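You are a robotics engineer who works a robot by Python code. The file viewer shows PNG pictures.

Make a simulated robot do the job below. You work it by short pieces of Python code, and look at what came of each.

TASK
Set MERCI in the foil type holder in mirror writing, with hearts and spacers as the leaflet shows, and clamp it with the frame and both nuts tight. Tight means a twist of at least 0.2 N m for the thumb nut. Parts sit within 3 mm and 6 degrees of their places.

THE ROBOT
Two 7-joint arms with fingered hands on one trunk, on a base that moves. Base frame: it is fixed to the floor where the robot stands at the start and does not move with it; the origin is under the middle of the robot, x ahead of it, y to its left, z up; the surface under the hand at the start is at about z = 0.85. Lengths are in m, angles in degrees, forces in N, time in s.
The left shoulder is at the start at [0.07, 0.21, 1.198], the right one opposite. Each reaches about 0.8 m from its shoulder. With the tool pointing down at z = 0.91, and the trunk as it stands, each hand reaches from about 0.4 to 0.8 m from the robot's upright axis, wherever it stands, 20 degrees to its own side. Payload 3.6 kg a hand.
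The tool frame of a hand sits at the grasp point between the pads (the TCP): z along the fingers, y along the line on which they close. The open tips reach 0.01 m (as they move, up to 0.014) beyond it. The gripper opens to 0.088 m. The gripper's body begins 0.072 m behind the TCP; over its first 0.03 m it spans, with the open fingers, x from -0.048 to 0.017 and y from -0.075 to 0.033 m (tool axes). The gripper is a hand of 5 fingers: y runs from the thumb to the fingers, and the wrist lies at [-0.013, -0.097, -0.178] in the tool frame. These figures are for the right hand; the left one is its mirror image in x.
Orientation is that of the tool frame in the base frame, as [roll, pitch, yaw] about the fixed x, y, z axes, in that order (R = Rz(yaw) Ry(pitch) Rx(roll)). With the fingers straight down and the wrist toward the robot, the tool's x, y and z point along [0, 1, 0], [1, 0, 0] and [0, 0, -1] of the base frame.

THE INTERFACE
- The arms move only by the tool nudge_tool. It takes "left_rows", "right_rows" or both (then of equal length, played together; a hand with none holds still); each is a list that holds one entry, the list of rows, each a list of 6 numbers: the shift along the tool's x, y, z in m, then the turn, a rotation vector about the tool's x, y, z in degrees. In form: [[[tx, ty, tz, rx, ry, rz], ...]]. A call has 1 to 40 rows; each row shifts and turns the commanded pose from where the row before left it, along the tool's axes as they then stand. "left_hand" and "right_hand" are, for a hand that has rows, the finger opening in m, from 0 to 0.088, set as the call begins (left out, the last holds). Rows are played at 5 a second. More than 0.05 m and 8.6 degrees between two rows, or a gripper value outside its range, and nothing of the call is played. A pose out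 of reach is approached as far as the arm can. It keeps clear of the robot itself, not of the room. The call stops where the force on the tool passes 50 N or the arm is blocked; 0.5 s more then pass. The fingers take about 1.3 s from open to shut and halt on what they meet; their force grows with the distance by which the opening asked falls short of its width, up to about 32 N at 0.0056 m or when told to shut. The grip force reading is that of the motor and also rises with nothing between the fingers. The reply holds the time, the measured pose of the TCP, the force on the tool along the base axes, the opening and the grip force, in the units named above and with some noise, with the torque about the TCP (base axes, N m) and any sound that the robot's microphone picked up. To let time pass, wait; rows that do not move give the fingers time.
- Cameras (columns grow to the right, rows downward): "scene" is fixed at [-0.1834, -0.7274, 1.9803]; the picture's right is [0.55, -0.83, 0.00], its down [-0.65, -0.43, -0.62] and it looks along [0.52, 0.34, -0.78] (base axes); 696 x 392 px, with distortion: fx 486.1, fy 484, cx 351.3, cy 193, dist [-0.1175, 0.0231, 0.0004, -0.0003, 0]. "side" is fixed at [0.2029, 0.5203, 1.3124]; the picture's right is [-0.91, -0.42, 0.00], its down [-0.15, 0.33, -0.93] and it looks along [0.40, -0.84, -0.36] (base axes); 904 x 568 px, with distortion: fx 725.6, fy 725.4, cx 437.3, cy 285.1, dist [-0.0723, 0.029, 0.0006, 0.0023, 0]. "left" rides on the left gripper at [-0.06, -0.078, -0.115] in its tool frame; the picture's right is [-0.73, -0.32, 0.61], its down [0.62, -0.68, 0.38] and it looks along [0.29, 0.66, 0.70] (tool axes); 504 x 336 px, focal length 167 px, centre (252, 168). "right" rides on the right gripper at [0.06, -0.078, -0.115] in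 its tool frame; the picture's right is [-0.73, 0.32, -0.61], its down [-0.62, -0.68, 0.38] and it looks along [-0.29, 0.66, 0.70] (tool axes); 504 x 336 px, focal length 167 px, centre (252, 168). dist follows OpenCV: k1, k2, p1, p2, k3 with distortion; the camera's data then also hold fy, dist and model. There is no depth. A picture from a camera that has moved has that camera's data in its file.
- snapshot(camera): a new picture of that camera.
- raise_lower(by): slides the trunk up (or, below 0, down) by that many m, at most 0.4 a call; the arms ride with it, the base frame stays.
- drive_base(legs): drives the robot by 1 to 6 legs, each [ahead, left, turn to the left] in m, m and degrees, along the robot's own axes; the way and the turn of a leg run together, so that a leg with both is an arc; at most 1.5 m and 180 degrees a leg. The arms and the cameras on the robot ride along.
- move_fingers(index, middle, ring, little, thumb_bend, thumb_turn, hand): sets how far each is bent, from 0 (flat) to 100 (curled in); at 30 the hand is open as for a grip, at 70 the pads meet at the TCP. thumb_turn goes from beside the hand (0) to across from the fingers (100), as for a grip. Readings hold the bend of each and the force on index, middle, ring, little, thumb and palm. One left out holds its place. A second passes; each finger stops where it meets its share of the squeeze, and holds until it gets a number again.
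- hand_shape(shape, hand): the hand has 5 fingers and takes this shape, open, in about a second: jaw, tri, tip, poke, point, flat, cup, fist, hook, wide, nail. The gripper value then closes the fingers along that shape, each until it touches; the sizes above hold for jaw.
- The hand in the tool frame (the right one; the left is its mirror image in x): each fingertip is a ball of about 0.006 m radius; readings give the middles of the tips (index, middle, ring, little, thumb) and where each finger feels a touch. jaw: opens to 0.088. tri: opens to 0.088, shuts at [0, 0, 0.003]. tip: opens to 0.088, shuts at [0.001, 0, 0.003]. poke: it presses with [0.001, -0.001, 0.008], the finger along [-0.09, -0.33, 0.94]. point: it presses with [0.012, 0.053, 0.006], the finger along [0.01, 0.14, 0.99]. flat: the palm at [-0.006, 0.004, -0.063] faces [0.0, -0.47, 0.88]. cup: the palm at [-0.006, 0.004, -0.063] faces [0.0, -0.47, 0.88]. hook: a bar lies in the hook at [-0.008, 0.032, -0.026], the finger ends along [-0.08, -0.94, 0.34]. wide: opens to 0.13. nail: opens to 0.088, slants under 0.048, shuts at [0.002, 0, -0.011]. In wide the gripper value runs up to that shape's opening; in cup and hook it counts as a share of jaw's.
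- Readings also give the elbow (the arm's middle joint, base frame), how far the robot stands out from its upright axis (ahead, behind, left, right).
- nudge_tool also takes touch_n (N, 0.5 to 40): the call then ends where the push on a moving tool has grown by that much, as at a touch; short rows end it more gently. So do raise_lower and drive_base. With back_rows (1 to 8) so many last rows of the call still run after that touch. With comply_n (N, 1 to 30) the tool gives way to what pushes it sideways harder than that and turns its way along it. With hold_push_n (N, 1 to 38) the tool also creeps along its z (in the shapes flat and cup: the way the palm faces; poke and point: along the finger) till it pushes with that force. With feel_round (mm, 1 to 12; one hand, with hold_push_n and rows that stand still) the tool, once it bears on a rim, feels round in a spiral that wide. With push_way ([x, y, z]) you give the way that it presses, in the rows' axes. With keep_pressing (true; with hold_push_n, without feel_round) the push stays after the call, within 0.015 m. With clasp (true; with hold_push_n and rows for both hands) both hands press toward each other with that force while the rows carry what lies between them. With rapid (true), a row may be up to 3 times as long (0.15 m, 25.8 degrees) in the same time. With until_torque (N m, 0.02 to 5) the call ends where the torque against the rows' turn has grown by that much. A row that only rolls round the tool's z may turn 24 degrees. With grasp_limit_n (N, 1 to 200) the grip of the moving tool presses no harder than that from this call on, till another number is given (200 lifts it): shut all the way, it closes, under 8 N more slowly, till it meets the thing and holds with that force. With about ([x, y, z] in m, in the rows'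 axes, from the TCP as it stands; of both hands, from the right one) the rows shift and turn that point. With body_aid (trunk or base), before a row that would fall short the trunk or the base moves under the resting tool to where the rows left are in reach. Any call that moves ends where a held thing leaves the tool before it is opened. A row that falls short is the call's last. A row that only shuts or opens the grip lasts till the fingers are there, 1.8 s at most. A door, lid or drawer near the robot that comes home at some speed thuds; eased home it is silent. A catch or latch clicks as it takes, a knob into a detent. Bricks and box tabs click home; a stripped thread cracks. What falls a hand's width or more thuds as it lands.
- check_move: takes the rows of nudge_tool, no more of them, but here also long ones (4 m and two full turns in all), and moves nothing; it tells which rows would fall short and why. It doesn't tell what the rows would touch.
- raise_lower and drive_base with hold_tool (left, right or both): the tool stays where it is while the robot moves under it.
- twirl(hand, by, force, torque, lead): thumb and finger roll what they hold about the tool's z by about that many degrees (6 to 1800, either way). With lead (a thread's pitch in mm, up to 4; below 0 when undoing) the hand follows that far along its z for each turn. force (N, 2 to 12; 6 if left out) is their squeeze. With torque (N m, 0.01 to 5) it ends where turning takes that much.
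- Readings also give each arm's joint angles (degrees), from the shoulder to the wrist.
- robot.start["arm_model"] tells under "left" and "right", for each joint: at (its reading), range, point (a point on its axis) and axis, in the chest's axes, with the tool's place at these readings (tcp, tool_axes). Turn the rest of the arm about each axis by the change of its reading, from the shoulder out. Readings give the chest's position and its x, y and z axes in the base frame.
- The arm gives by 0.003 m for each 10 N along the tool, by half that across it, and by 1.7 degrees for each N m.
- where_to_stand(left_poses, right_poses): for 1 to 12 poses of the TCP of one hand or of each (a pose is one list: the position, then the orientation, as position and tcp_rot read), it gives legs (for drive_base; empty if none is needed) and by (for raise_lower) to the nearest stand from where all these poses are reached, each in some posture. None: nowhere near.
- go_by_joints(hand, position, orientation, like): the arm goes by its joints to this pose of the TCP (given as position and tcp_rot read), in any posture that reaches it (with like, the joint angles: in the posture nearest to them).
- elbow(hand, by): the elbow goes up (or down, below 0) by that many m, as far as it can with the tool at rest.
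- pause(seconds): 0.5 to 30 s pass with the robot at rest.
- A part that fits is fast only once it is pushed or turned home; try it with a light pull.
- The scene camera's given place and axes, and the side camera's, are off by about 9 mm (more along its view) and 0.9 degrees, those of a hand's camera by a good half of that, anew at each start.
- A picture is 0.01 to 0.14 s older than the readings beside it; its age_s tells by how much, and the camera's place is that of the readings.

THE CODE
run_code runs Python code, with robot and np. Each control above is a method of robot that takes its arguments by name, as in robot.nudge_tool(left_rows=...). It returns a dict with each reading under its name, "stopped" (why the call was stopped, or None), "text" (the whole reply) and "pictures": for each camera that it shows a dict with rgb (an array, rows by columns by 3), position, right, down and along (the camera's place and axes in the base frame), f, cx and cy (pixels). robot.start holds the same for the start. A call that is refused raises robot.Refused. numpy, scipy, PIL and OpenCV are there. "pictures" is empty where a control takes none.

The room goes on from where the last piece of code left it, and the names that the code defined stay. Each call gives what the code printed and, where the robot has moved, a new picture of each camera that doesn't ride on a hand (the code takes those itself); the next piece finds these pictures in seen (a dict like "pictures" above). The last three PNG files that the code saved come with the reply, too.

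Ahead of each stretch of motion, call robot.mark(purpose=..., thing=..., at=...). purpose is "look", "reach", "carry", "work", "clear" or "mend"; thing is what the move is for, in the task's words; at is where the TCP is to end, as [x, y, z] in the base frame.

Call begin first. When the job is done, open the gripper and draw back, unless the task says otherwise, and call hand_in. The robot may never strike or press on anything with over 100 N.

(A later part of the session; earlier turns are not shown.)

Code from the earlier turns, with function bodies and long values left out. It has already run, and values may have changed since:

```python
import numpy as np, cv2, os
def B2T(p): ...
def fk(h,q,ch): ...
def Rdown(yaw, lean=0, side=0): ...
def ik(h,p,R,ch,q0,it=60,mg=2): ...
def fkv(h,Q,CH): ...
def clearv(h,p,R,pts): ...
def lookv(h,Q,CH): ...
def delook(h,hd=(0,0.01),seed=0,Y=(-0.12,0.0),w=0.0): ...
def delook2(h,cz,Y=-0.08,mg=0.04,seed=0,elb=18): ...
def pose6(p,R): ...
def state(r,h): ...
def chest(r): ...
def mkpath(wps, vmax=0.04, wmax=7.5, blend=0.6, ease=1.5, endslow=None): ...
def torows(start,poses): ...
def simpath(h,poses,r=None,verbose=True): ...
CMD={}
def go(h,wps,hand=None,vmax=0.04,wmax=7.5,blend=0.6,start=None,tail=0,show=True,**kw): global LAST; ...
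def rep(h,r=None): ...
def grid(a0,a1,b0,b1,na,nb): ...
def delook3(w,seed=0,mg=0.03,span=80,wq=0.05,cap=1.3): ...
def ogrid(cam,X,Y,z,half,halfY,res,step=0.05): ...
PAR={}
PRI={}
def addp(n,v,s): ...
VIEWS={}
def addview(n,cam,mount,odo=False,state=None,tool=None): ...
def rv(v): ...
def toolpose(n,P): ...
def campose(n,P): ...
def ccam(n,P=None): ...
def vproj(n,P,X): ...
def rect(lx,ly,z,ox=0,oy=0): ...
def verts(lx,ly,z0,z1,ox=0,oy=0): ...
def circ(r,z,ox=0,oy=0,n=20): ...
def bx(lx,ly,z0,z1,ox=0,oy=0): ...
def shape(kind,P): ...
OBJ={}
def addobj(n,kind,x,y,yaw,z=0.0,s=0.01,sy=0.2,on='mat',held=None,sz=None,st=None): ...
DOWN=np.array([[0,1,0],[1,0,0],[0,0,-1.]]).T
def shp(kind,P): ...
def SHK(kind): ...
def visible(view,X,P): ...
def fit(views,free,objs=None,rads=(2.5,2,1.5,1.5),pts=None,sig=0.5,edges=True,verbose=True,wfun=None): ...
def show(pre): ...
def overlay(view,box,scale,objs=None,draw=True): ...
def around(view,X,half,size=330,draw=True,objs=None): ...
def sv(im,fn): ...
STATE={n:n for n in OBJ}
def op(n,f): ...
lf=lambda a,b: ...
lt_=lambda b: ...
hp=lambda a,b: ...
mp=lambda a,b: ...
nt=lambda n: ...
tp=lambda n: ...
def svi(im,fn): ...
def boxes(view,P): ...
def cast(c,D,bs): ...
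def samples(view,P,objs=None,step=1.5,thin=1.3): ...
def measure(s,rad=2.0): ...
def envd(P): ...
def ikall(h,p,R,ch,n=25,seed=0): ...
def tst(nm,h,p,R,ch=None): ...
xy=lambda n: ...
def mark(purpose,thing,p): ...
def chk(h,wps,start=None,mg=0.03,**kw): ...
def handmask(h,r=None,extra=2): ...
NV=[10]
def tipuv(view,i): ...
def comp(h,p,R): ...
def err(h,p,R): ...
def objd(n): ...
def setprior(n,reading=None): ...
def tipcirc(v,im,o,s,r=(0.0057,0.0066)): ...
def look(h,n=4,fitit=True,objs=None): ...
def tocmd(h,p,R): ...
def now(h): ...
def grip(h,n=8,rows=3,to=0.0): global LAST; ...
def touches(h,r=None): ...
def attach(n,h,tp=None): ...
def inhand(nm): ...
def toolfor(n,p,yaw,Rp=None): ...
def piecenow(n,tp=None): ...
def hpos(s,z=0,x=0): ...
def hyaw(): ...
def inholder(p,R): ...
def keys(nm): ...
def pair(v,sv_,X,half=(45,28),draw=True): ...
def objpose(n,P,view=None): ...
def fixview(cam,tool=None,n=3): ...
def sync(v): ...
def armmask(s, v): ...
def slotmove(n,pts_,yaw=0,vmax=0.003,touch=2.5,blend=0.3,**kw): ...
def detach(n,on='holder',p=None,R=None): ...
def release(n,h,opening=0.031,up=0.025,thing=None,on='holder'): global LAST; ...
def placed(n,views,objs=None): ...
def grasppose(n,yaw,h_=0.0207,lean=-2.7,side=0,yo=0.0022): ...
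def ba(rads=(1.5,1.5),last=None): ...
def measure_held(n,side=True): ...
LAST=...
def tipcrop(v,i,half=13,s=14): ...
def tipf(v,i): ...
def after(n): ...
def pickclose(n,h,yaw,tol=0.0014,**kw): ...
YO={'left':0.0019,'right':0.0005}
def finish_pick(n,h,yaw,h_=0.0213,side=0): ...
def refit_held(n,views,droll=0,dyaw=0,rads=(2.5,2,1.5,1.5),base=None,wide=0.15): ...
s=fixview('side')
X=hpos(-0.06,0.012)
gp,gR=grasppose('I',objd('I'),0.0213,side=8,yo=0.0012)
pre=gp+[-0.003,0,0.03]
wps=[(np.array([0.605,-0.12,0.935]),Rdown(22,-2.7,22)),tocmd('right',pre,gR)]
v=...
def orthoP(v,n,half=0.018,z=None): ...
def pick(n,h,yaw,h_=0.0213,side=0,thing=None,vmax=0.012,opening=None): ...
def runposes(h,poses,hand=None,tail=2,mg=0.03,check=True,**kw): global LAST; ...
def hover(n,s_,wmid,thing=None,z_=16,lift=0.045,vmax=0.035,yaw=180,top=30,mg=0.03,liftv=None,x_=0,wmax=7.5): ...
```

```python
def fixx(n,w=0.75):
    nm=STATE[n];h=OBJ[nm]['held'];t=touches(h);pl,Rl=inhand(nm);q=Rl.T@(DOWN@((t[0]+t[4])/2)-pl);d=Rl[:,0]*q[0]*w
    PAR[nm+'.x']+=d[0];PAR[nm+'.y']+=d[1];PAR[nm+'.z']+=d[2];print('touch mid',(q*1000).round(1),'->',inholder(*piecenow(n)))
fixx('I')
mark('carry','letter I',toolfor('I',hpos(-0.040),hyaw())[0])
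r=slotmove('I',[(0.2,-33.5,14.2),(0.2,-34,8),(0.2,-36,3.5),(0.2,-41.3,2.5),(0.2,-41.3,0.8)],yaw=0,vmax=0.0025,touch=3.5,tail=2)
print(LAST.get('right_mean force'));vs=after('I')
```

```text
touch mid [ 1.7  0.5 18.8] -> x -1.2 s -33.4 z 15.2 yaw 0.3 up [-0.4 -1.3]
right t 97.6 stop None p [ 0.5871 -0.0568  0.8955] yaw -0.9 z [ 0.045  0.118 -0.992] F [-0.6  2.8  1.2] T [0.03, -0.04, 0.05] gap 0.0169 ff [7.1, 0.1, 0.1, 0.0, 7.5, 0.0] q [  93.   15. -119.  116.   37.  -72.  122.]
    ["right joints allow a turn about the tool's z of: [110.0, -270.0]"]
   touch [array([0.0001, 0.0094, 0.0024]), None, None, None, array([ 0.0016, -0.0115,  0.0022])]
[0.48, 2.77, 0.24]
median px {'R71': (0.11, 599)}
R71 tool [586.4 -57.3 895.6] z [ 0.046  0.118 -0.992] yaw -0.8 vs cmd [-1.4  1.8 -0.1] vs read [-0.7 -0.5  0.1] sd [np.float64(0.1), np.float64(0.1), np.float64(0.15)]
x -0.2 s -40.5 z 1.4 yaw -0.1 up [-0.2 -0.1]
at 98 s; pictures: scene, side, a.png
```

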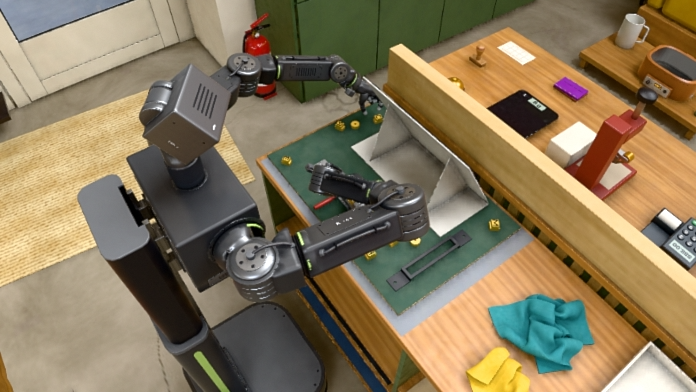

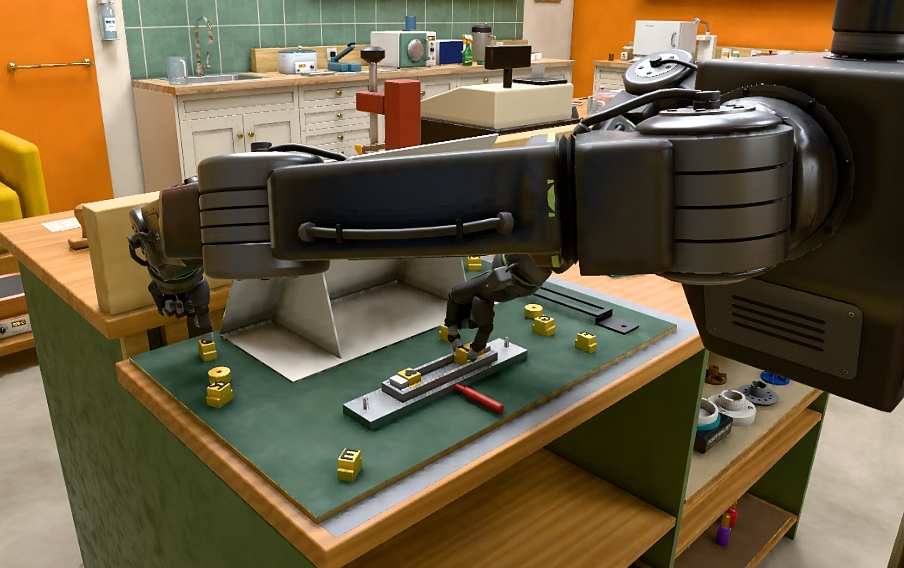

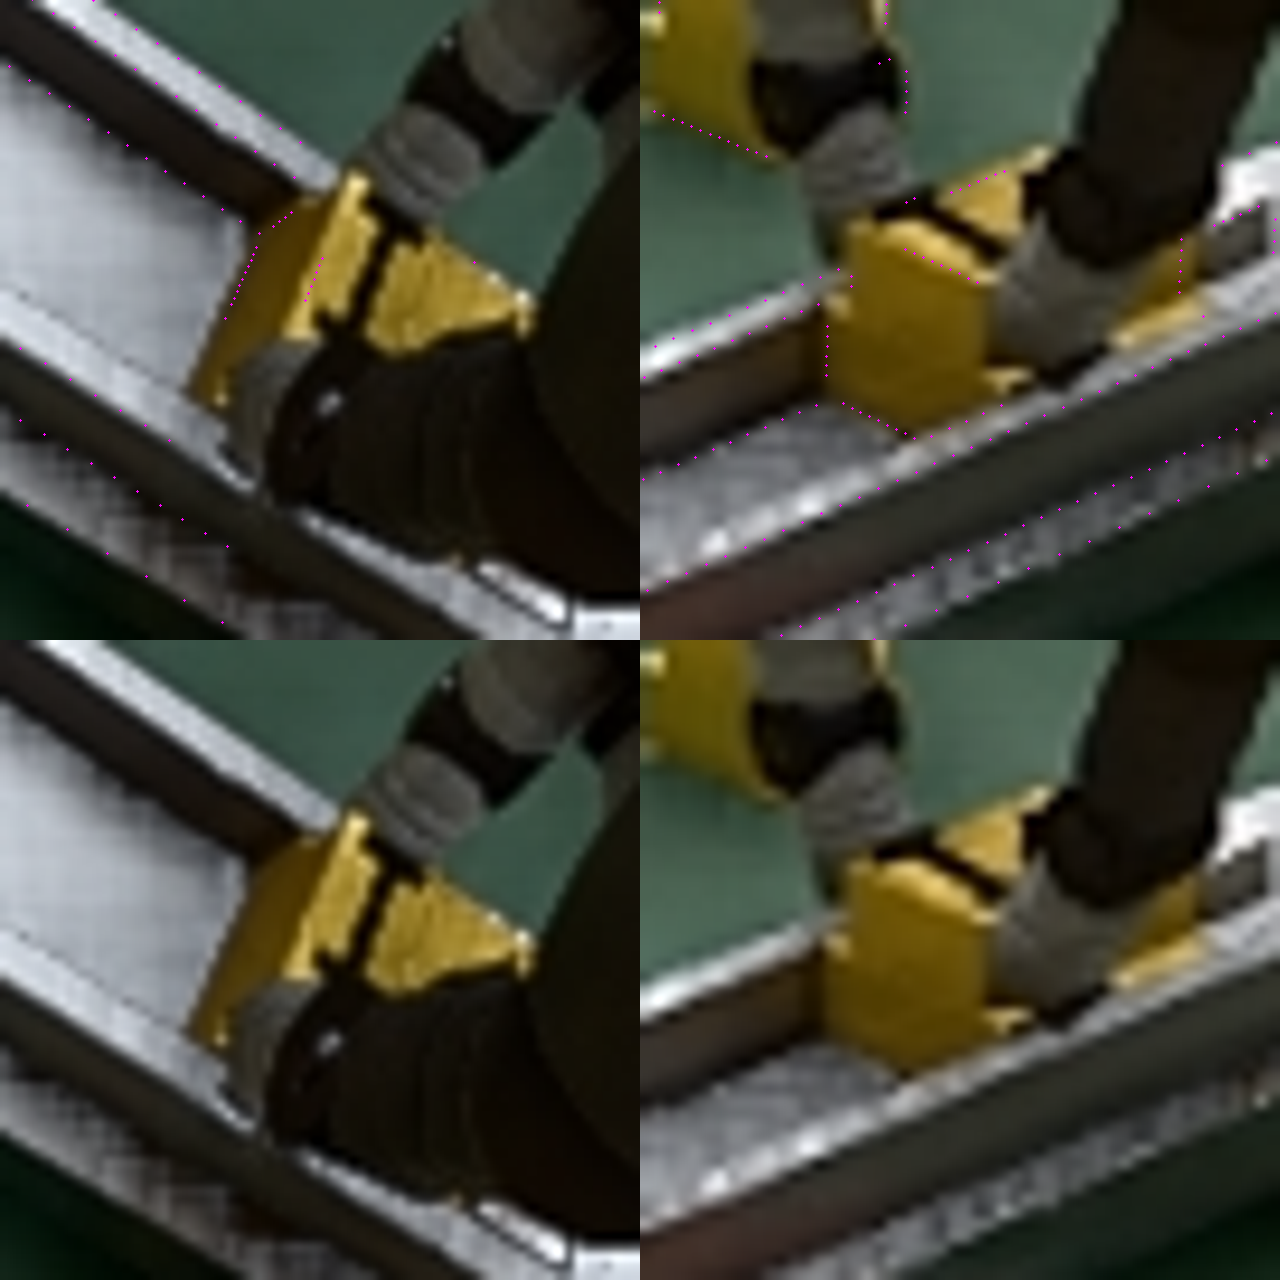

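```python
release('I','right',thing='letter I')
addp(STATE['heart2']+'.y',hpos(-0.0559)[1],0.002)
for o in('heart2',):
    old=STATE[o];NV[0]+=1;nm=f'{o}_p{NV[0]}';addobj(nm,'heart',PAR[old+'.x'],hpos(-0.0559)[1],180+hyaw(),s=0.002,sy=0.04,on='holder');STATE[o]=nm
    addp(old+'.y',hpos(-0.0543)[1],0.002)
v=look('right');s=fixview('side');placed('I',[v,s],['heart2','sp2','heart1','sp1'])
X=hpos(-0.05,0.012);svi(np.vstack([pair(v,s,X,half=(34,26)),pair(v,s,X,half=(34,26),draw=False)]),'a.png')
for k in('a',): PAR['M.a']-=np.pi;PRI['M.a']=(PRI['M.a'][0]-np.pi,PRI['M.a'][1]);PAR['R.a']-=np.pi;PRI['R.a']=(PRI['R.a'][0]-np.pi,PRI['R.a'][1])
LF_c=np.array([0.831,-0.0885,0.995])
for dy in(0,10):
  for sd_ in(25,32,38,44):
    gp,gR=grasppose('M',objd('M')+dy,0.0213,side=sd_,yo=0.0012)
    for up in((0,0,0),(-0.005,-0.012,0.03)):
        q,e=ik('right',gp+up,gR,chest(LAST),[80,25,-100,45,90,-35,0]);pp,RR,pts=fk('right',q,chest(LAST));print(dy,sd_,up[2],round(e,4),q.round(0),(clearv('right',pp[None],RR[None],pts[None])[0][:18]*1000).round(0).astype(int))
```

```text
right t 99.9 stop None p [ 0.5881 -0.0588  0.9196] yaw -1.0 z [ 0.045  0.118 -0.992] F [ 0.3  0.4 -0.5] T [0.02, 0.0, 0.01] gap 0.03 ff [0.0, 0.0, 0.0, 0.0, 0.0, 0.0] q [  98.   16. -118.  119.   42.  -73.  121.]
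    ["right joints allow a turn about the tool's z of: [110.0, -250.0]"]
median px {'R75': (0.13, 752)}
R75 tool [586.2 -59.  919.8] z [ 0.045  0.118 -0.992] yaw -0.9 vs cmd [-1.6  0.  -0.9] vs read [-1.9 -0.2  0.2] sd [np.float64(0.08), np.float64(0.09), np.float64(0.1)]
median px {'R75': (0.11, 83), 'S76': (0.36, 91)}
I x 0.8 s -40.0 z -0.0 yaw 0.3 up [0. 0.] sd 0.12
heart2 x 1.3 s -56.2 z -0.0 yaw -179.7 up [0. 0.] sd 1.06
sp2 x 0.6 s -71.9 z -0.0 yaw 0.1 up [0. 0.] sd 0.67
heart1 x 0.6 s 55.3 z -0.0 yaw -179.3 up [0. 0.] sd 0.09
sp1 x 0.6 s 70.8 z -0.0 yaw -0.4 up [0. 0.] sd 0.26
0 25 0 0.0 [  81.   35. -107.   58.   51.  -36.  101.] [ 60  76  69  82  90  57  70  58  -5   2  52  47 267 213 162 115  77  41]
0 25 0.03 0.0 [  85.   39. -107.   63.   53.  -38.   98.] [ 64  83  74  87  95  62  80  64  -3   2  56  49 284 228 175 124  80  43]
0 32 0 0.0001 [  78.   38. -103.   60.   45.  -31.  107.] [ 60  76  71  87  92  62  78  69   9  18  68  68 283 230 181 136  98  63]
0 32 0.03 0.0001 [  81.   42. -103.   65.   48.  -33.  104.] [ 64  84  76  92  97  67  87  75  12  19  72  70 299 245 192 143 100  64]
0 38 0 0.0002 [ 73.  41. -96.  62.  39. -27. 110.] [ 60  76  73  91  94  67  84  79  22  33  82  86 298 246 198 154 117  80]
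0 38 0.03 0.0002 [ 77.  44. -98.  67.  43. -29. 108.] [ 64  84  78  96  99  71  93  84  25  34  85  87 313 259 207 160 118  82]
0 44 0 0.0 [ 65.  42. -84.  62.  34. -24. 111.] [ 60  76  75  95  95  71  91  87  35  48  95 103 314 263 215 173 135  97]
0 44 0.03 0.0 [ 71.  46. -90.  67.  38. -25. 111.] [ 64  84  80 100 100  74  99  92  38  49  98 104 325 273 222 176 135  98]
10 25 0 0.0003 [  81.   36. -107.   55.   64.  -27.   81.] [ 64  72  62  74  80  63  74  67   7  16  65  63 271 219 169 125  90  58]
10 25 0.03 0.0001 [  84.   40. -107.   60.   65.  -30.   79.] [ 68  81  68  79  86  68  84  74  11  18  71  67 289 235 183 134  94  62]
10 32 0 0.0002 [  79.   38. -105.   56.   65.  -21.   82.] [ 64  72  64  78  82  68  82  78  22  33  81  84 284 232 185 143 109  79]
10 32 0.03 0.0001 [  82.   42. -105.   61.   66.  -24.   81.] [ 68  81  70  84  88  73  92  85  26  36  86  88 301 248 198 151 113  83]
10 38 0 0.0003 [  76.   40. -102.   56.   67.  -16.   82.] [ 64  72  66  82  84  73  89  87  35  47  95 101 293 243 197 158 126  96]
10 38 0.03 0.0001 [  79.   44. -102.   61.   68.  -19.   80.] [ 68  81  71  87  89  77  98  94  39  51 100 105 310 258 209 165 130  99]
10 44 0 0.0003 [  73.   41. -100.   55.   72.  -10.   78.] [ 64  72  67  85  85  77  95  96  48  63 108 118 300 252 208 171 141 112]
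10 44 0.03 0.0004 [  77.   45. -101.   60.   73.  -13.   78.] [ 68  81  72  90  90  81 104 102  53  66 112 121 317 266 220 178 145 116]
at 100 s; pictures: scene, side, a.png
```

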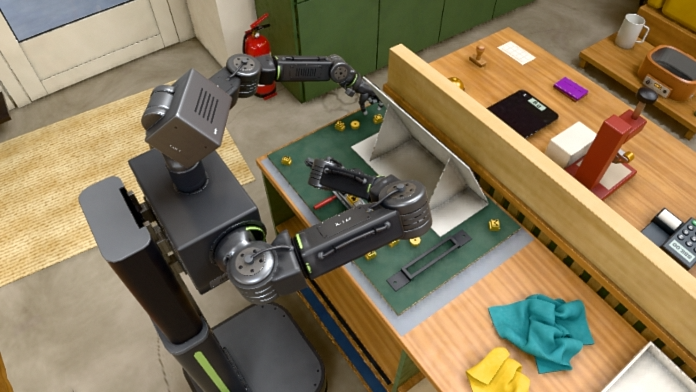

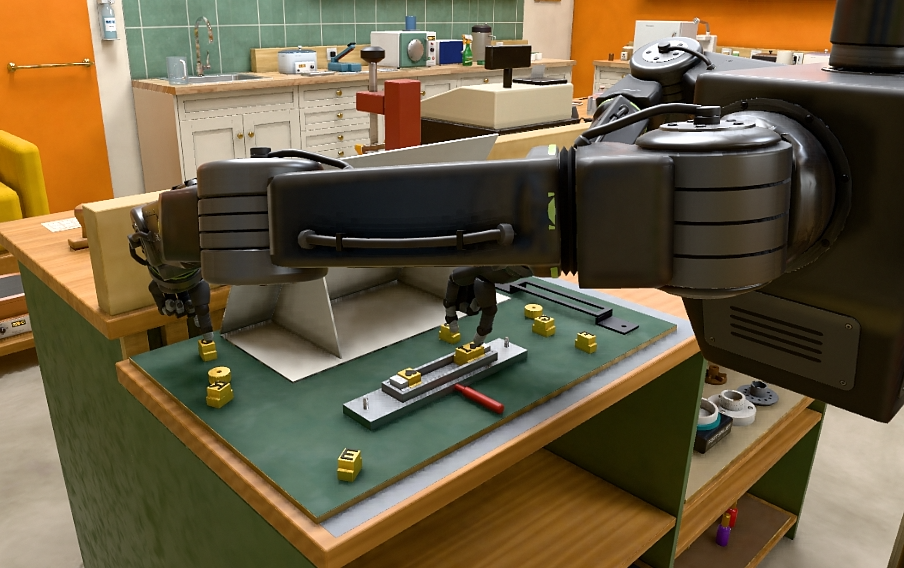

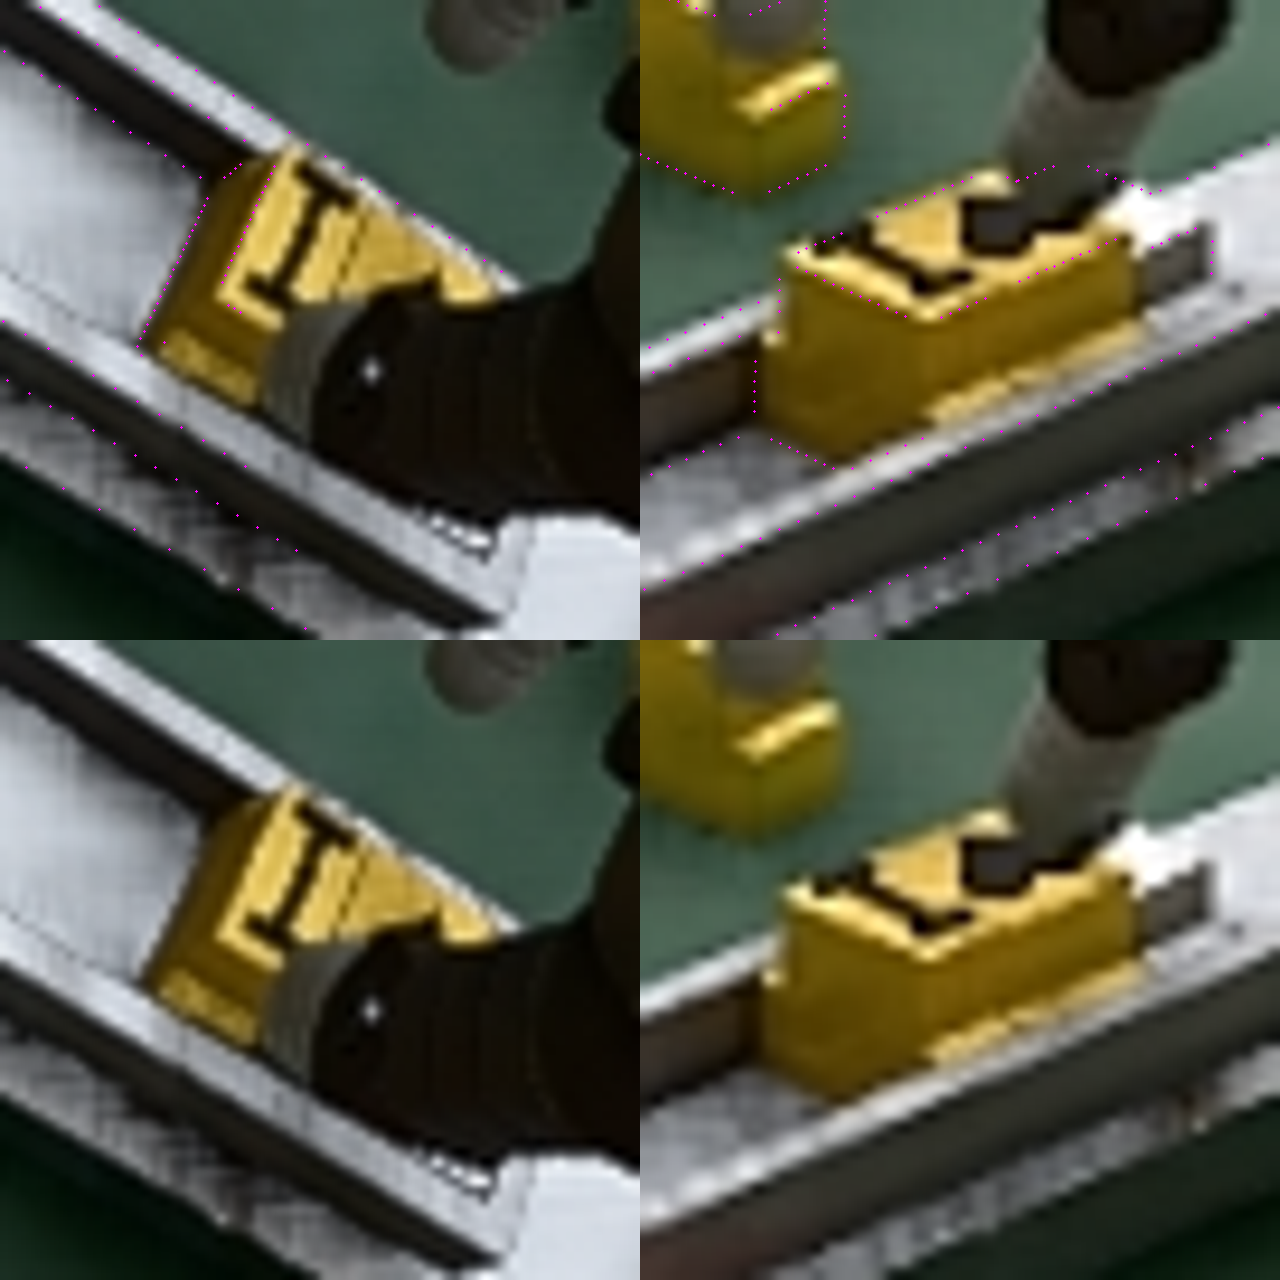

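```python
print(chest(LAST))
yM=objd('M')+4
gp,gR=grasppose('M',yM,0.0213,side=36,yo=0.0012);pre=gp+[-0.006,-0.012,0.032]
wps=[(np.array([0.60,-0.17,0.945]),Rdown(-5,-2.7,17)),(np.array([0.68,-0.34,0.94]),Rdown(-15,-2.7,30)),(np.array([0.79,-0.39,0.925]),gR),tocmd('right',pre,gR)]
if chk('right',wps,mg=0.02):
    mark('reach','letter M',gp);go('right',wps,hand=0.036,tail=2);print(B2T(LAST['right_elbow']))
    v=look('right');ba();show(('M.','w.'));svi(overlay(v,(0,0,504,336),3),'b.png')
```

```text
[np.float64(0.1353617390527576), np.float64(-0.08000455987387943), np.float64(1.1907), np.float64(-0.10662035965102135)]
min clear 0.025 at 13 of 14 max err 0.0004 q end [  92.   40. -125.   65.   52.  -18.  115.]
in reach rows 14
right t 103.9 stop None p [ 0.8566 -0.3778  0.9131] yaw -36.6 z [ 0.374  0.452 -0.81 ] F [-0.4  0.4 -0.3] T [-0.02, 0.01, 0.01] gap 0.0352 ff [0.0, 0.1, 0.2, 0.1, 0.1, 0.0] q [  88.   41. -119.   64.   50.  -20.  112.]
    ["right joints allow a turn about the tool's z of: [60.0, -70.0]"]
[ 0.44606595 -0.47392195  1.1759    ]
median px {'R77': (0.09, 148)}
R77 tool [ 856.1 -377.6  912.9] z [ 0.374  0.452 -0.81 ] yaw -36.6 vs cmd [ 0.6  1.  -1.4] vs read [-0.5  0.2 -0.2] sd [np.float64(0.1), np.float64(0.1), np.float64(0.18)]
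{'w.sp': (12.3, 0.09), 'w.heart': (20.0, 0.11), 'w.M': (24.2, 0.33), 'w.E': (17.1, 0.27), 'w.R': (19.7, 0.24), 'w.C': (18.0, 0.22), 'w.I': (11.9, 0.07), 'w.P': (16.1, 0.09), 'w.G': (21.0, 0.08), 'w.F': (14.9, 0.06), 'M.x': (860.2, 0.36), 'M.y': (-364.3, 0.32), 'M.a': (-38.63, 0.83)}
at 104 s; pictures: scene, side, b.png
```

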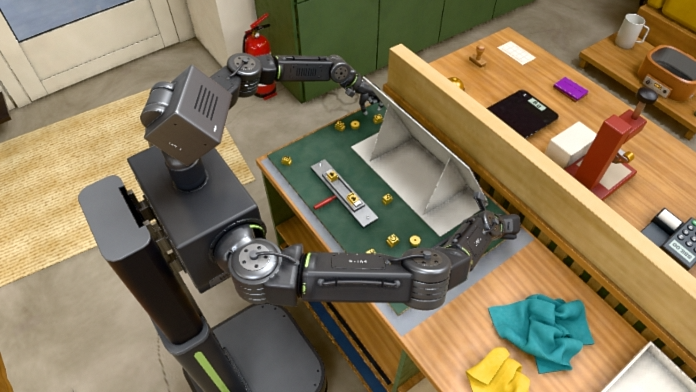

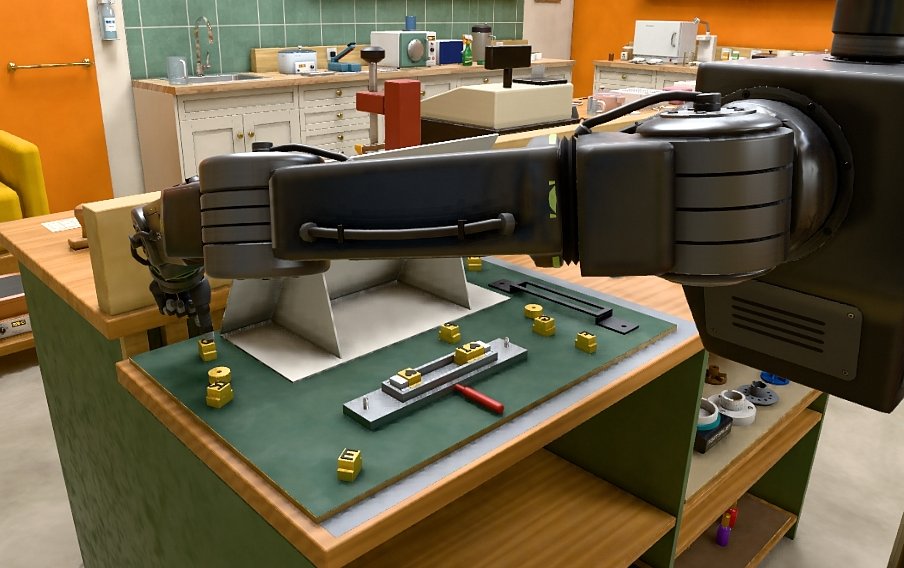

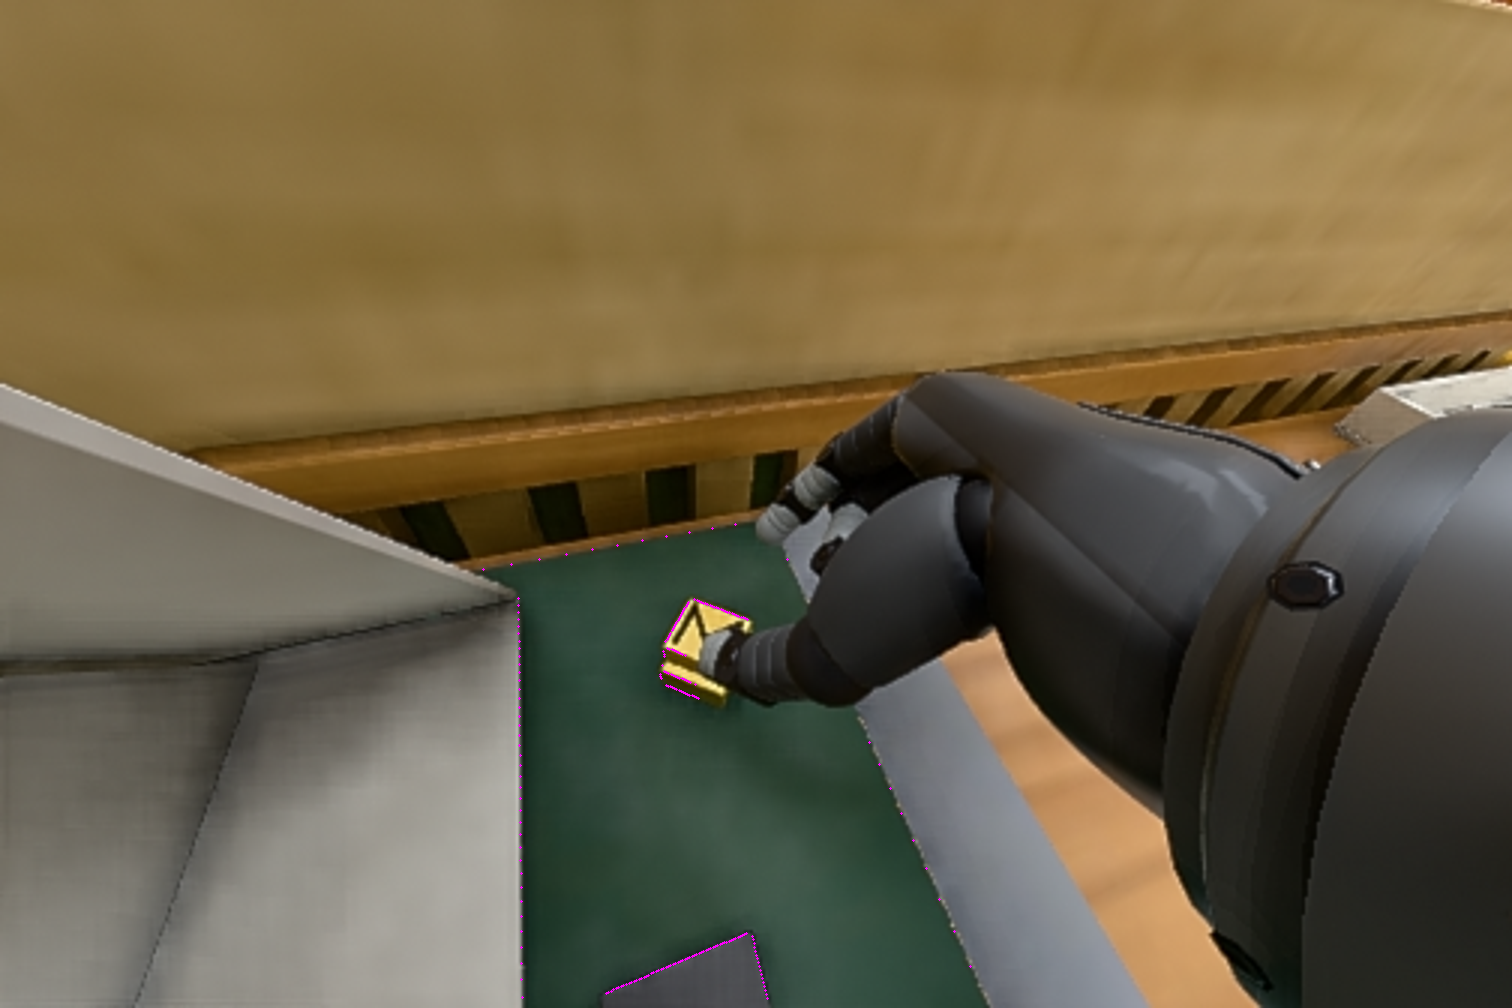

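```python
def pick(n,h,yaw,h_=0.0213,side=0,thing=None,vmax=0.012,opening=None,via=(0,0,0.013)):
    gp,gR=grasppose(n,yaw,h_,side=side,yo=YO[h])
    mark('reach',thing or n,gp)
    r=runposes(h,mkpath([CMD[h],tocmd(h,gp+via,gR),tocmd(h,gp,gR)],vmax,4,0.5),tail=1,hand=opening,mg=0.015)
    v=look(h,objs=[o for k,o in STATE.items() if not OBJ[o]['held']])
    e=now(h)[0]-gp;print('   grasp error mm (tool axes)',(gR.T@e*1000).round(1),'world',(e*1000).round(1))
    return v,e
ok=pickclose('M','right',objd('M')+2,h_=0.0210,side=36,thing='letter M',tol=0.0022,via=(-0.002,-0.004,0.014))
```

```text
min clear 0.021 at 2 of 4 max err 0.0004 q end [  82.   38. -116.   60.   43.  -20.  119.]
right t 105.1 stop None p [ 0.8593 -0.3678  0.8818] yaw -38.1 z [ 0.383  0.444 -0.81 ] F [ 0.4  0.4 -0.2] T [-0.03, -0.02, -0.02] gap 0.0352 ff [0.1, 0.0, 0.1, 0.1, 0.0, 0.0] q [  83.   38. -117.   61.   44.  -20.  119.]
    ["right joints allow a turn about the tool's z of: [60.0, -60.0]"]
median px {'R78': (0.09, 167)}
R78 tool [ 859.5 -367.1  881.6] z [ 0.384  0.444 -0.81 ] yaw -38.1 vs cmd [ 0.5  0.5 -1. ] vs read [ 0.2  0.7 -0.2] sd [np.float64(0.06), np.float64(0.07), np.float64(0.14)]
   grasp error mm (tool axes) [-0.2  0.2 -0.7] world [-0.3 -0.5  0.5]
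right t 107.0 stop None p [ 0.8591 -0.3677  0.8815] yaw -38.1 z [ 0.383  0.444 -0.81 ] F [ 0.8 -0.2 -0.1] T [0.04, -0.01, 0.01] gap 0.0158 ff [7.5, 0.0, 0.0, 0.0, 7.6, 0.1] q [  83.   38. -117.   61.   44.  -20.  119.]
    ["right joints allow a turn about the tool's z of: [60.0, -60.0]"]
   tips [0.0008, 0.0121, 0.003] [-0.0002, -0.0163, 0.002] grip 8.3 mean [0.22, 0.06, -0.04]
   touch mid in piece frame mm [-0.1 -0.7 18.6] span 20.6
{'M_h79.x': (-2.0, 0.0), 'M_h79.y': (-10.1, 0.0), 'M_h79.a': (-1.55, 0.0), 'M_h79.z': (-18.4, 0.0), 'M_h79.rx': (-35.92, 0.0), 'M_h79.ry': (1.26, 0.0)}
median px {'R80': (0.11, 114)}
R80 tool [ 859.3 -366.9  881.2] z [ 0.384  0.444 -0.81 ] yaw -38.1 vs cmd [ 0.4  0.6 -1.4] vs read [ 0.2  0.8 -0.3] sd [np.float64(0.06), np.float64(0.08), np.float64(0.2)]
at 107 s; pictures: scene, side, g.png
```

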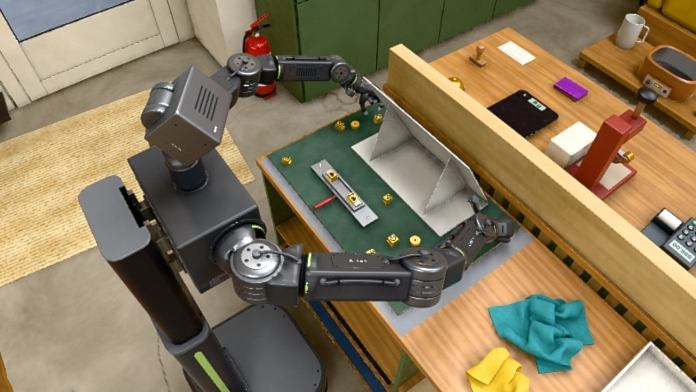

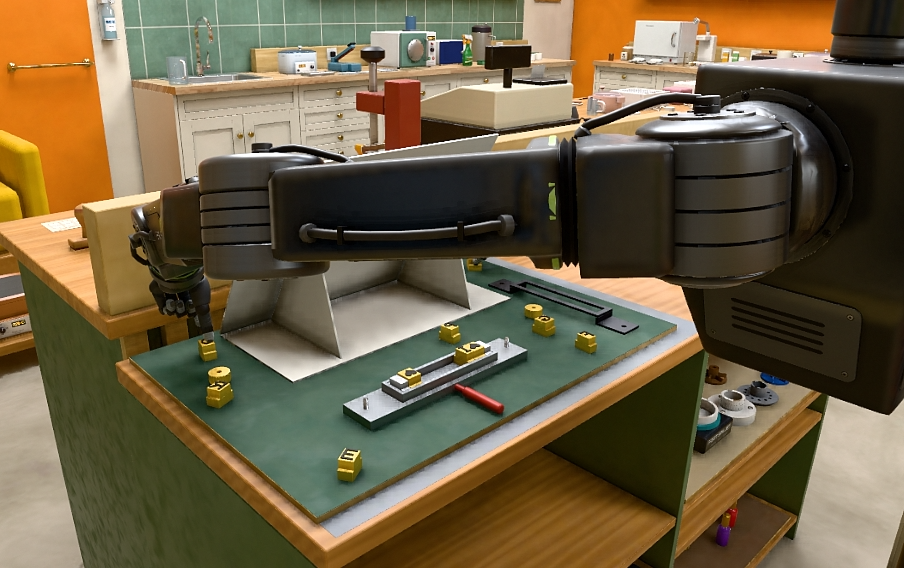

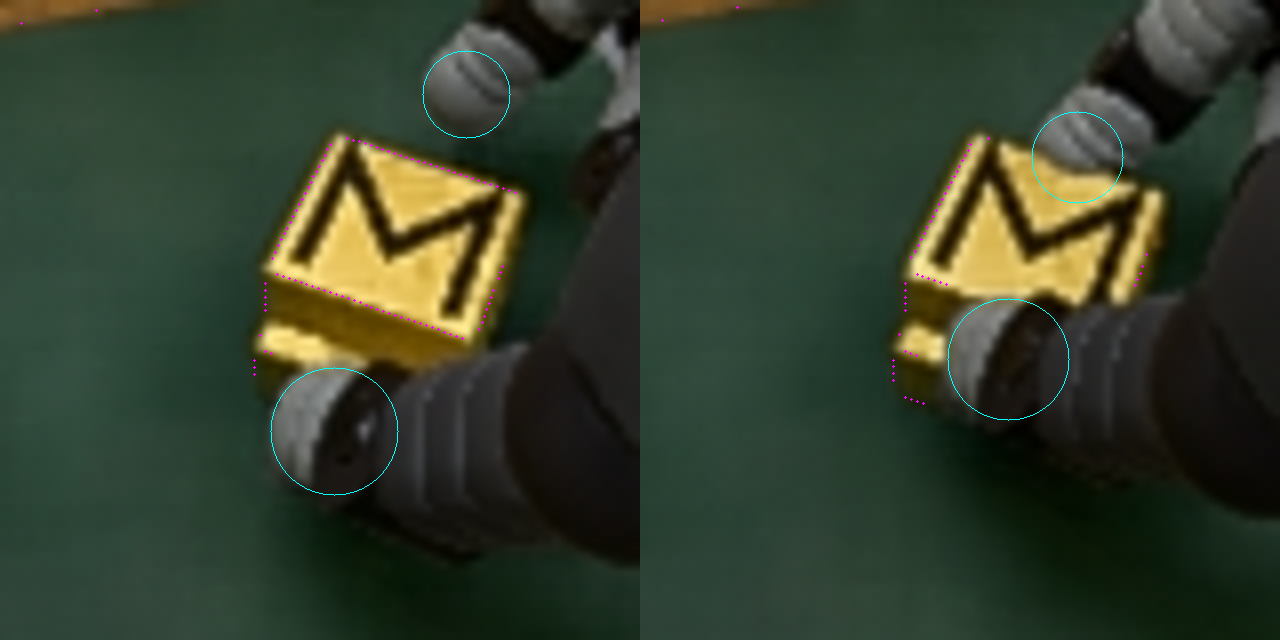

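```python
n='M';h='right';p0,R0_=now(h);fixx('M')
spot=np.array([0.511,-0.165,PAR['z0']])
tg=lambda z:toolfor(n,spot+[0,0,z],65)
w1=toolfor(n,np.array([0.78,-0.385,PAR['z0']+0.042]),-25);w2=toolfor(n,np.array([0.62,-0.29,PAR['z0']+0.05]),25)
ab=tocmd(h,*tg(0.04))
poses=mkpath([CMD[h],tocmd(h,p0+[-0.004,-0.01,0.03],R0_),tocmd(h,*w1),tocmd(h,*w2),ab],0.035,7.5,0.5)+mkpath([ab,tocmd(h,*tg(0.006))],0.012,3,0.4)
mark('carry','letter M',tg(0)[0])
if runposes(h,poses,mg=0.015):
    v=look(h);s=fixview('side',{h:v});armmask(s,v);refit_held(n,[v,s],0,rads=(2,1.5,1.5),wide=0.04);p,R=piecenow(n);print((p-spot).round(4),np.degrees(R[:2,2]).round(1))
    svi(pair(v,s,p+[0,0,0.01],half=(50,60)),'a.png')
    if abs(R[2,2])>0.995:
        r=go(h,[tocmd(h,*tg(-0.001))],vmax=0.003,wmax=2,blend=0.3,touch_n=2.0)
        v=look(h);p,R=piecenow(n);print((p-spot).round(4),np.degrees(R[:2,2]).round(1))
```

```text
touch mid [-0.  -0.7 18.6] -> x 275.7 s -344.9 z -12.6 yaw -38.6 up [ 0.1 -0. ]
min clear 0.023 at 0 of 21 max err 0.0005 q end [ 101.   41. -139.  105.   -9.   31.  117.]
right t 112.4 stop None p [ 0.5113 -0.165   0.8884] yaw 65.5 z [-0.517  0.271 -0.812] F [-0.2 -0.3 -1.3] T [0.02, 0.02, 0.01] gap 0.0172 ff [7.2, 0.1, 0.1, 0.0, 7.2, 0.1] q [  95.   46. -130.  106.  -25.   32.  130.]
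    ["right joints allow a turn about the tool's z of: [20.0, -60.0]"]
median px {'R81': (0.18, 546)}
R81 tool [ 511.4 -164.5  888.7] z [-0.515  0.27  -0.813] yaw 65.5 vs cmd [-2.1  1.1 -0.2] vs read [0.1 0.6 0.3] sd [np.float64(0.1), np.float64(0.07), np.float64(0.21)]
median px {'R81': (0.03, 22), 'S82': (0.18, 37)}
{'M_h79.x': (-2.2, 0.34), 'M_h79.y': (-10.2, 0.27), 'M_h79.a': (-0.26, 1.06), 'M_h79.z': (-18.6, 0.28), 'M_h79.rx': (-35.66, 1.06), 'M_h79.ry': (1.79, 1.02)}
    x -76.9 s -147.9 z -5.3 yaw 66.2 up [-0.3 -0.3]
[-0.0024  0.0003  0.0069] [-0.3 -0.3]
right t 113.6 stop None p [ 0.5125 -0.1663  0.8802] yaw 64.9 z [-0.519  0.268 -0.812] F [ 0.4 -0.5 -0.2] T [0.0, 0.04, -0.03] gap 0.0172 ff [7.3, 0.0, 0.0, 0.0, 7.6, 0.1] q [  94.   45. -130.  105.  -25.   32.  130.]
    ["right joints allow a turn about the tool's z of: [20.0, -60.0]"]
median px {'R83': (0.2, 577)}
R83 tool [ 514.6 -165.3  880.9] z [-0.518  0.269 -0.812] yaw 65.0 vs cmd [-1.5  0.5 -0.1] vs read [2.1 1.  0.7] sd [np.float64(0.09), np.float64(0.07), np.float64(0.19)]
[ 0.0007 -0.0006 -0.0009] [0.  0.1]
at 114 s; pictures: scene, side, a.png
```

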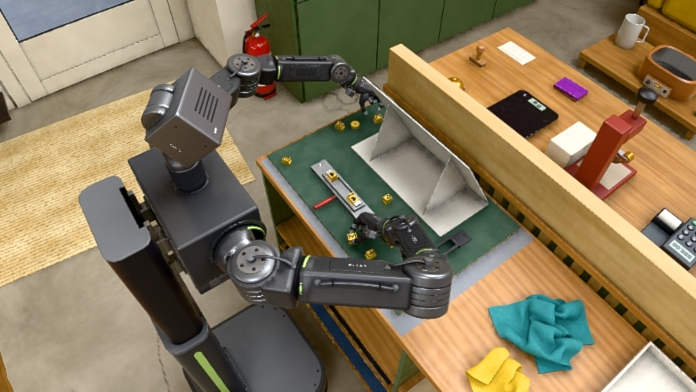

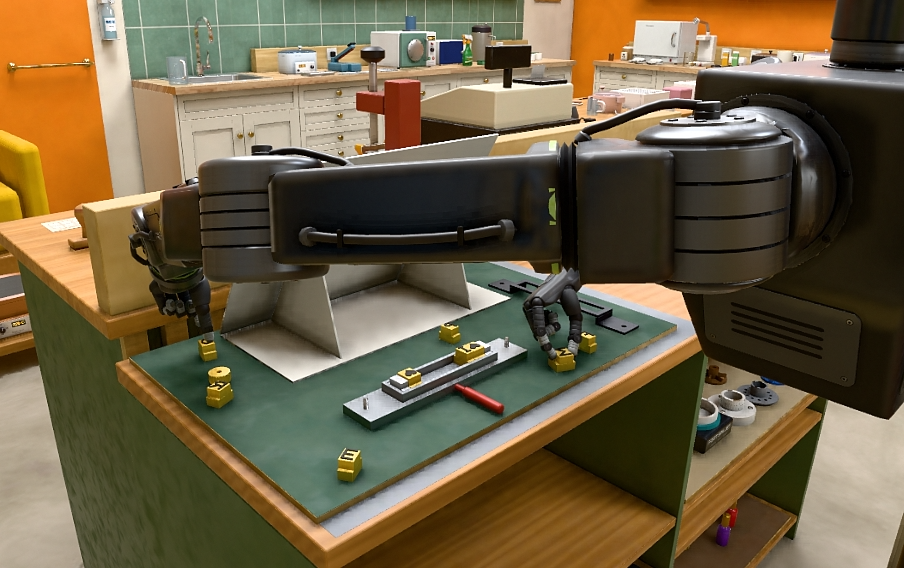

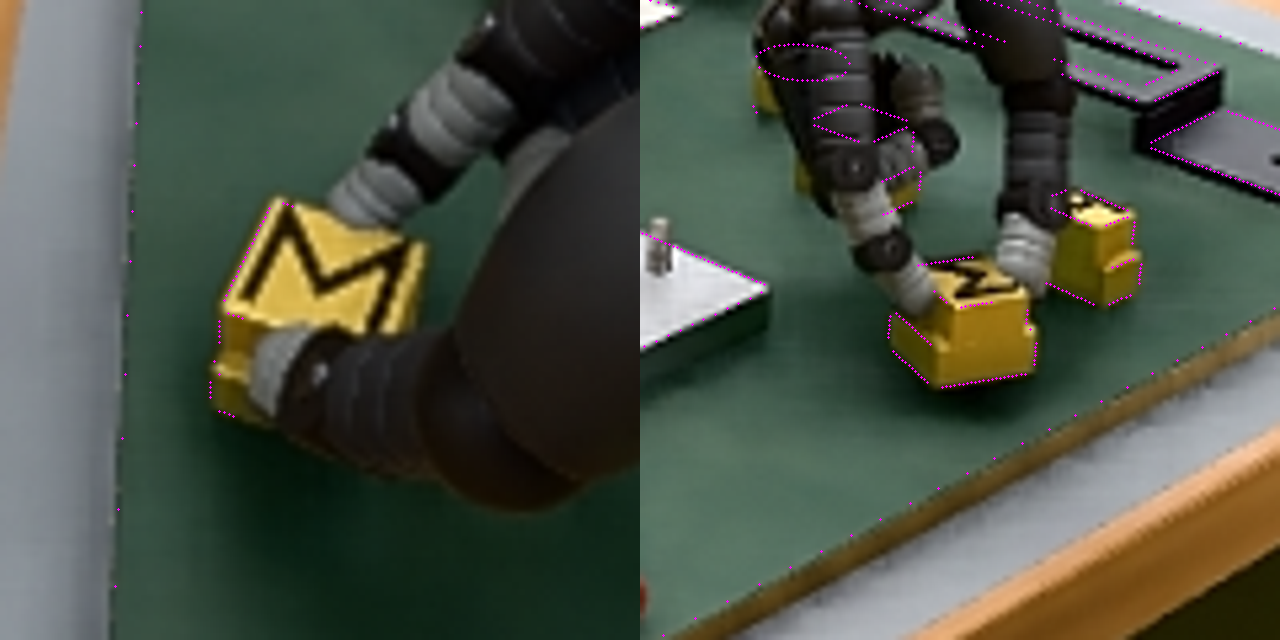

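```python
release('M','right',thing='letter M',on='mat',opening=0.033)
v=look('right');s=fixview('side');nm=STATE['M'];fit([v,s],keys(nm),objs=[nm],rads=(2,1.5));show(nm)
fp=np.array([*xy('frame'),0.925]);fR=Rdown(objd('frame'),-2,0)
wps=[(np.array([0.55,-0.22,0.935]),Rdown(72,-2.7,26)),tocmd('right',fp,fR)]
poses=mkpath([CMD['right']]+wps)
# also test the later carry of the frame from this posture
more=mkpath([poses[-1],(fp-[0,0,0.045],fR),(fp,fR),(np.array([0.58,-0.2,0.94]),Rdown(50)),(np.array([0.586,-0.017,0.93]),Rdown(0)),(np.array([0.586,-0.017,0.89]),Rdown(0))])
print(robot.check_move(right_rows=[torows(CMD['right'],poses+more)])['text'])
mark('clear','letter M',fp)
if runposes('right',poses,tail=1):
    v=look('right');svi(overlay(v,(0,0,504,336),3),'b.png');print(B2T(LAST['right_elbow']))
```

```text
right t 115.7 stop None p [ 0.5144 -0.1649  0.9053] yaw 65.0 z [-0.517  0.268 -0.813] F [ 0.1 -0.4  0.9] T [-0.03, -0.01, 0.01] gap 0.0338 ff [0.1, 0.0, 0.0, 0.0, 0.0, 0.1] q [  99.   46. -131.  107.  -25.   33.  133.]
    ["right joints allow a turn about the tool's z of: [20.0, -60.0]"]
median px {'R85': (0.17, 522)}
R85 tool [ 514.5 -165.4  905.7] z [-0.518  0.268 -0.812] yaw 65.0 vs cmd [-1.5  0.3 -0.4] vs read [ 0.2 -0.5  0.4] sd [np.float64(0.09), np.float64(0.07), np.float64(0.19)]
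median px {'R85': (0.11, 22), 'S86': (0.2, 56)}
{'M_p84.x': (511.6, 0.16), 'M_p84.y': (-165.7, 0.16), 'M_p84.a': (64.77, 1.07)}
right hand would fall short: row 16, 17, 18, 19, 20, 21, 22, 23 (row 16: joint 6, 7 at its end (1 is at the shoulder); short by 0.007 m and 2.0 degrees; another posture of the arm reaches the last pose; with body_aid the robot looks for a place from which the rows are in reach)
right fingertips at the last pose, as now bent (base frame): [[0.561, -0.233, 0.886], [0.535, -0.231, 0.929], [0.527, -0.243, 0.935], [0.523, -0.252, 0.941], [0.519, -0.217, 0.887]]
min clear 0.099 at 5 of 8 max err 0.0004 q end [ 100.   54. -124.   82.  -36.   56.   92.]
right t 118.0 stop None p [ 0.6476 -0.3372  0.9213] yaw 89.8 z [ 0.     0.044 -0.999] F [-0.2  0.5 -0.6] T [0.03, -0.02, 0.0] gap 0.0338 ff [0.0, 0.0, 0.0, 0.1, 0.0, 0.0] q [  96.   55. -119.   82.  -39.   56.   93.]
    ["right joints allow a turn about the tool's z of: [40.0, -40.0]"]
median px {'R87': (0.17, 668)}
R87 tool [ 647.4 -335.8  922. ] z [ 0.     0.044 -0.999] yaw 89.8 vs cmd [-0.5  0.9 -3.4] vs read [-0.1  1.5  0.7] sd [np.float64(0.16), np.float64(0.1), np.float64(0.18)]
[ 0.39867388 -0.52821165  1.211     ]
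at 118 s; pictures: scene, side, b.png
```

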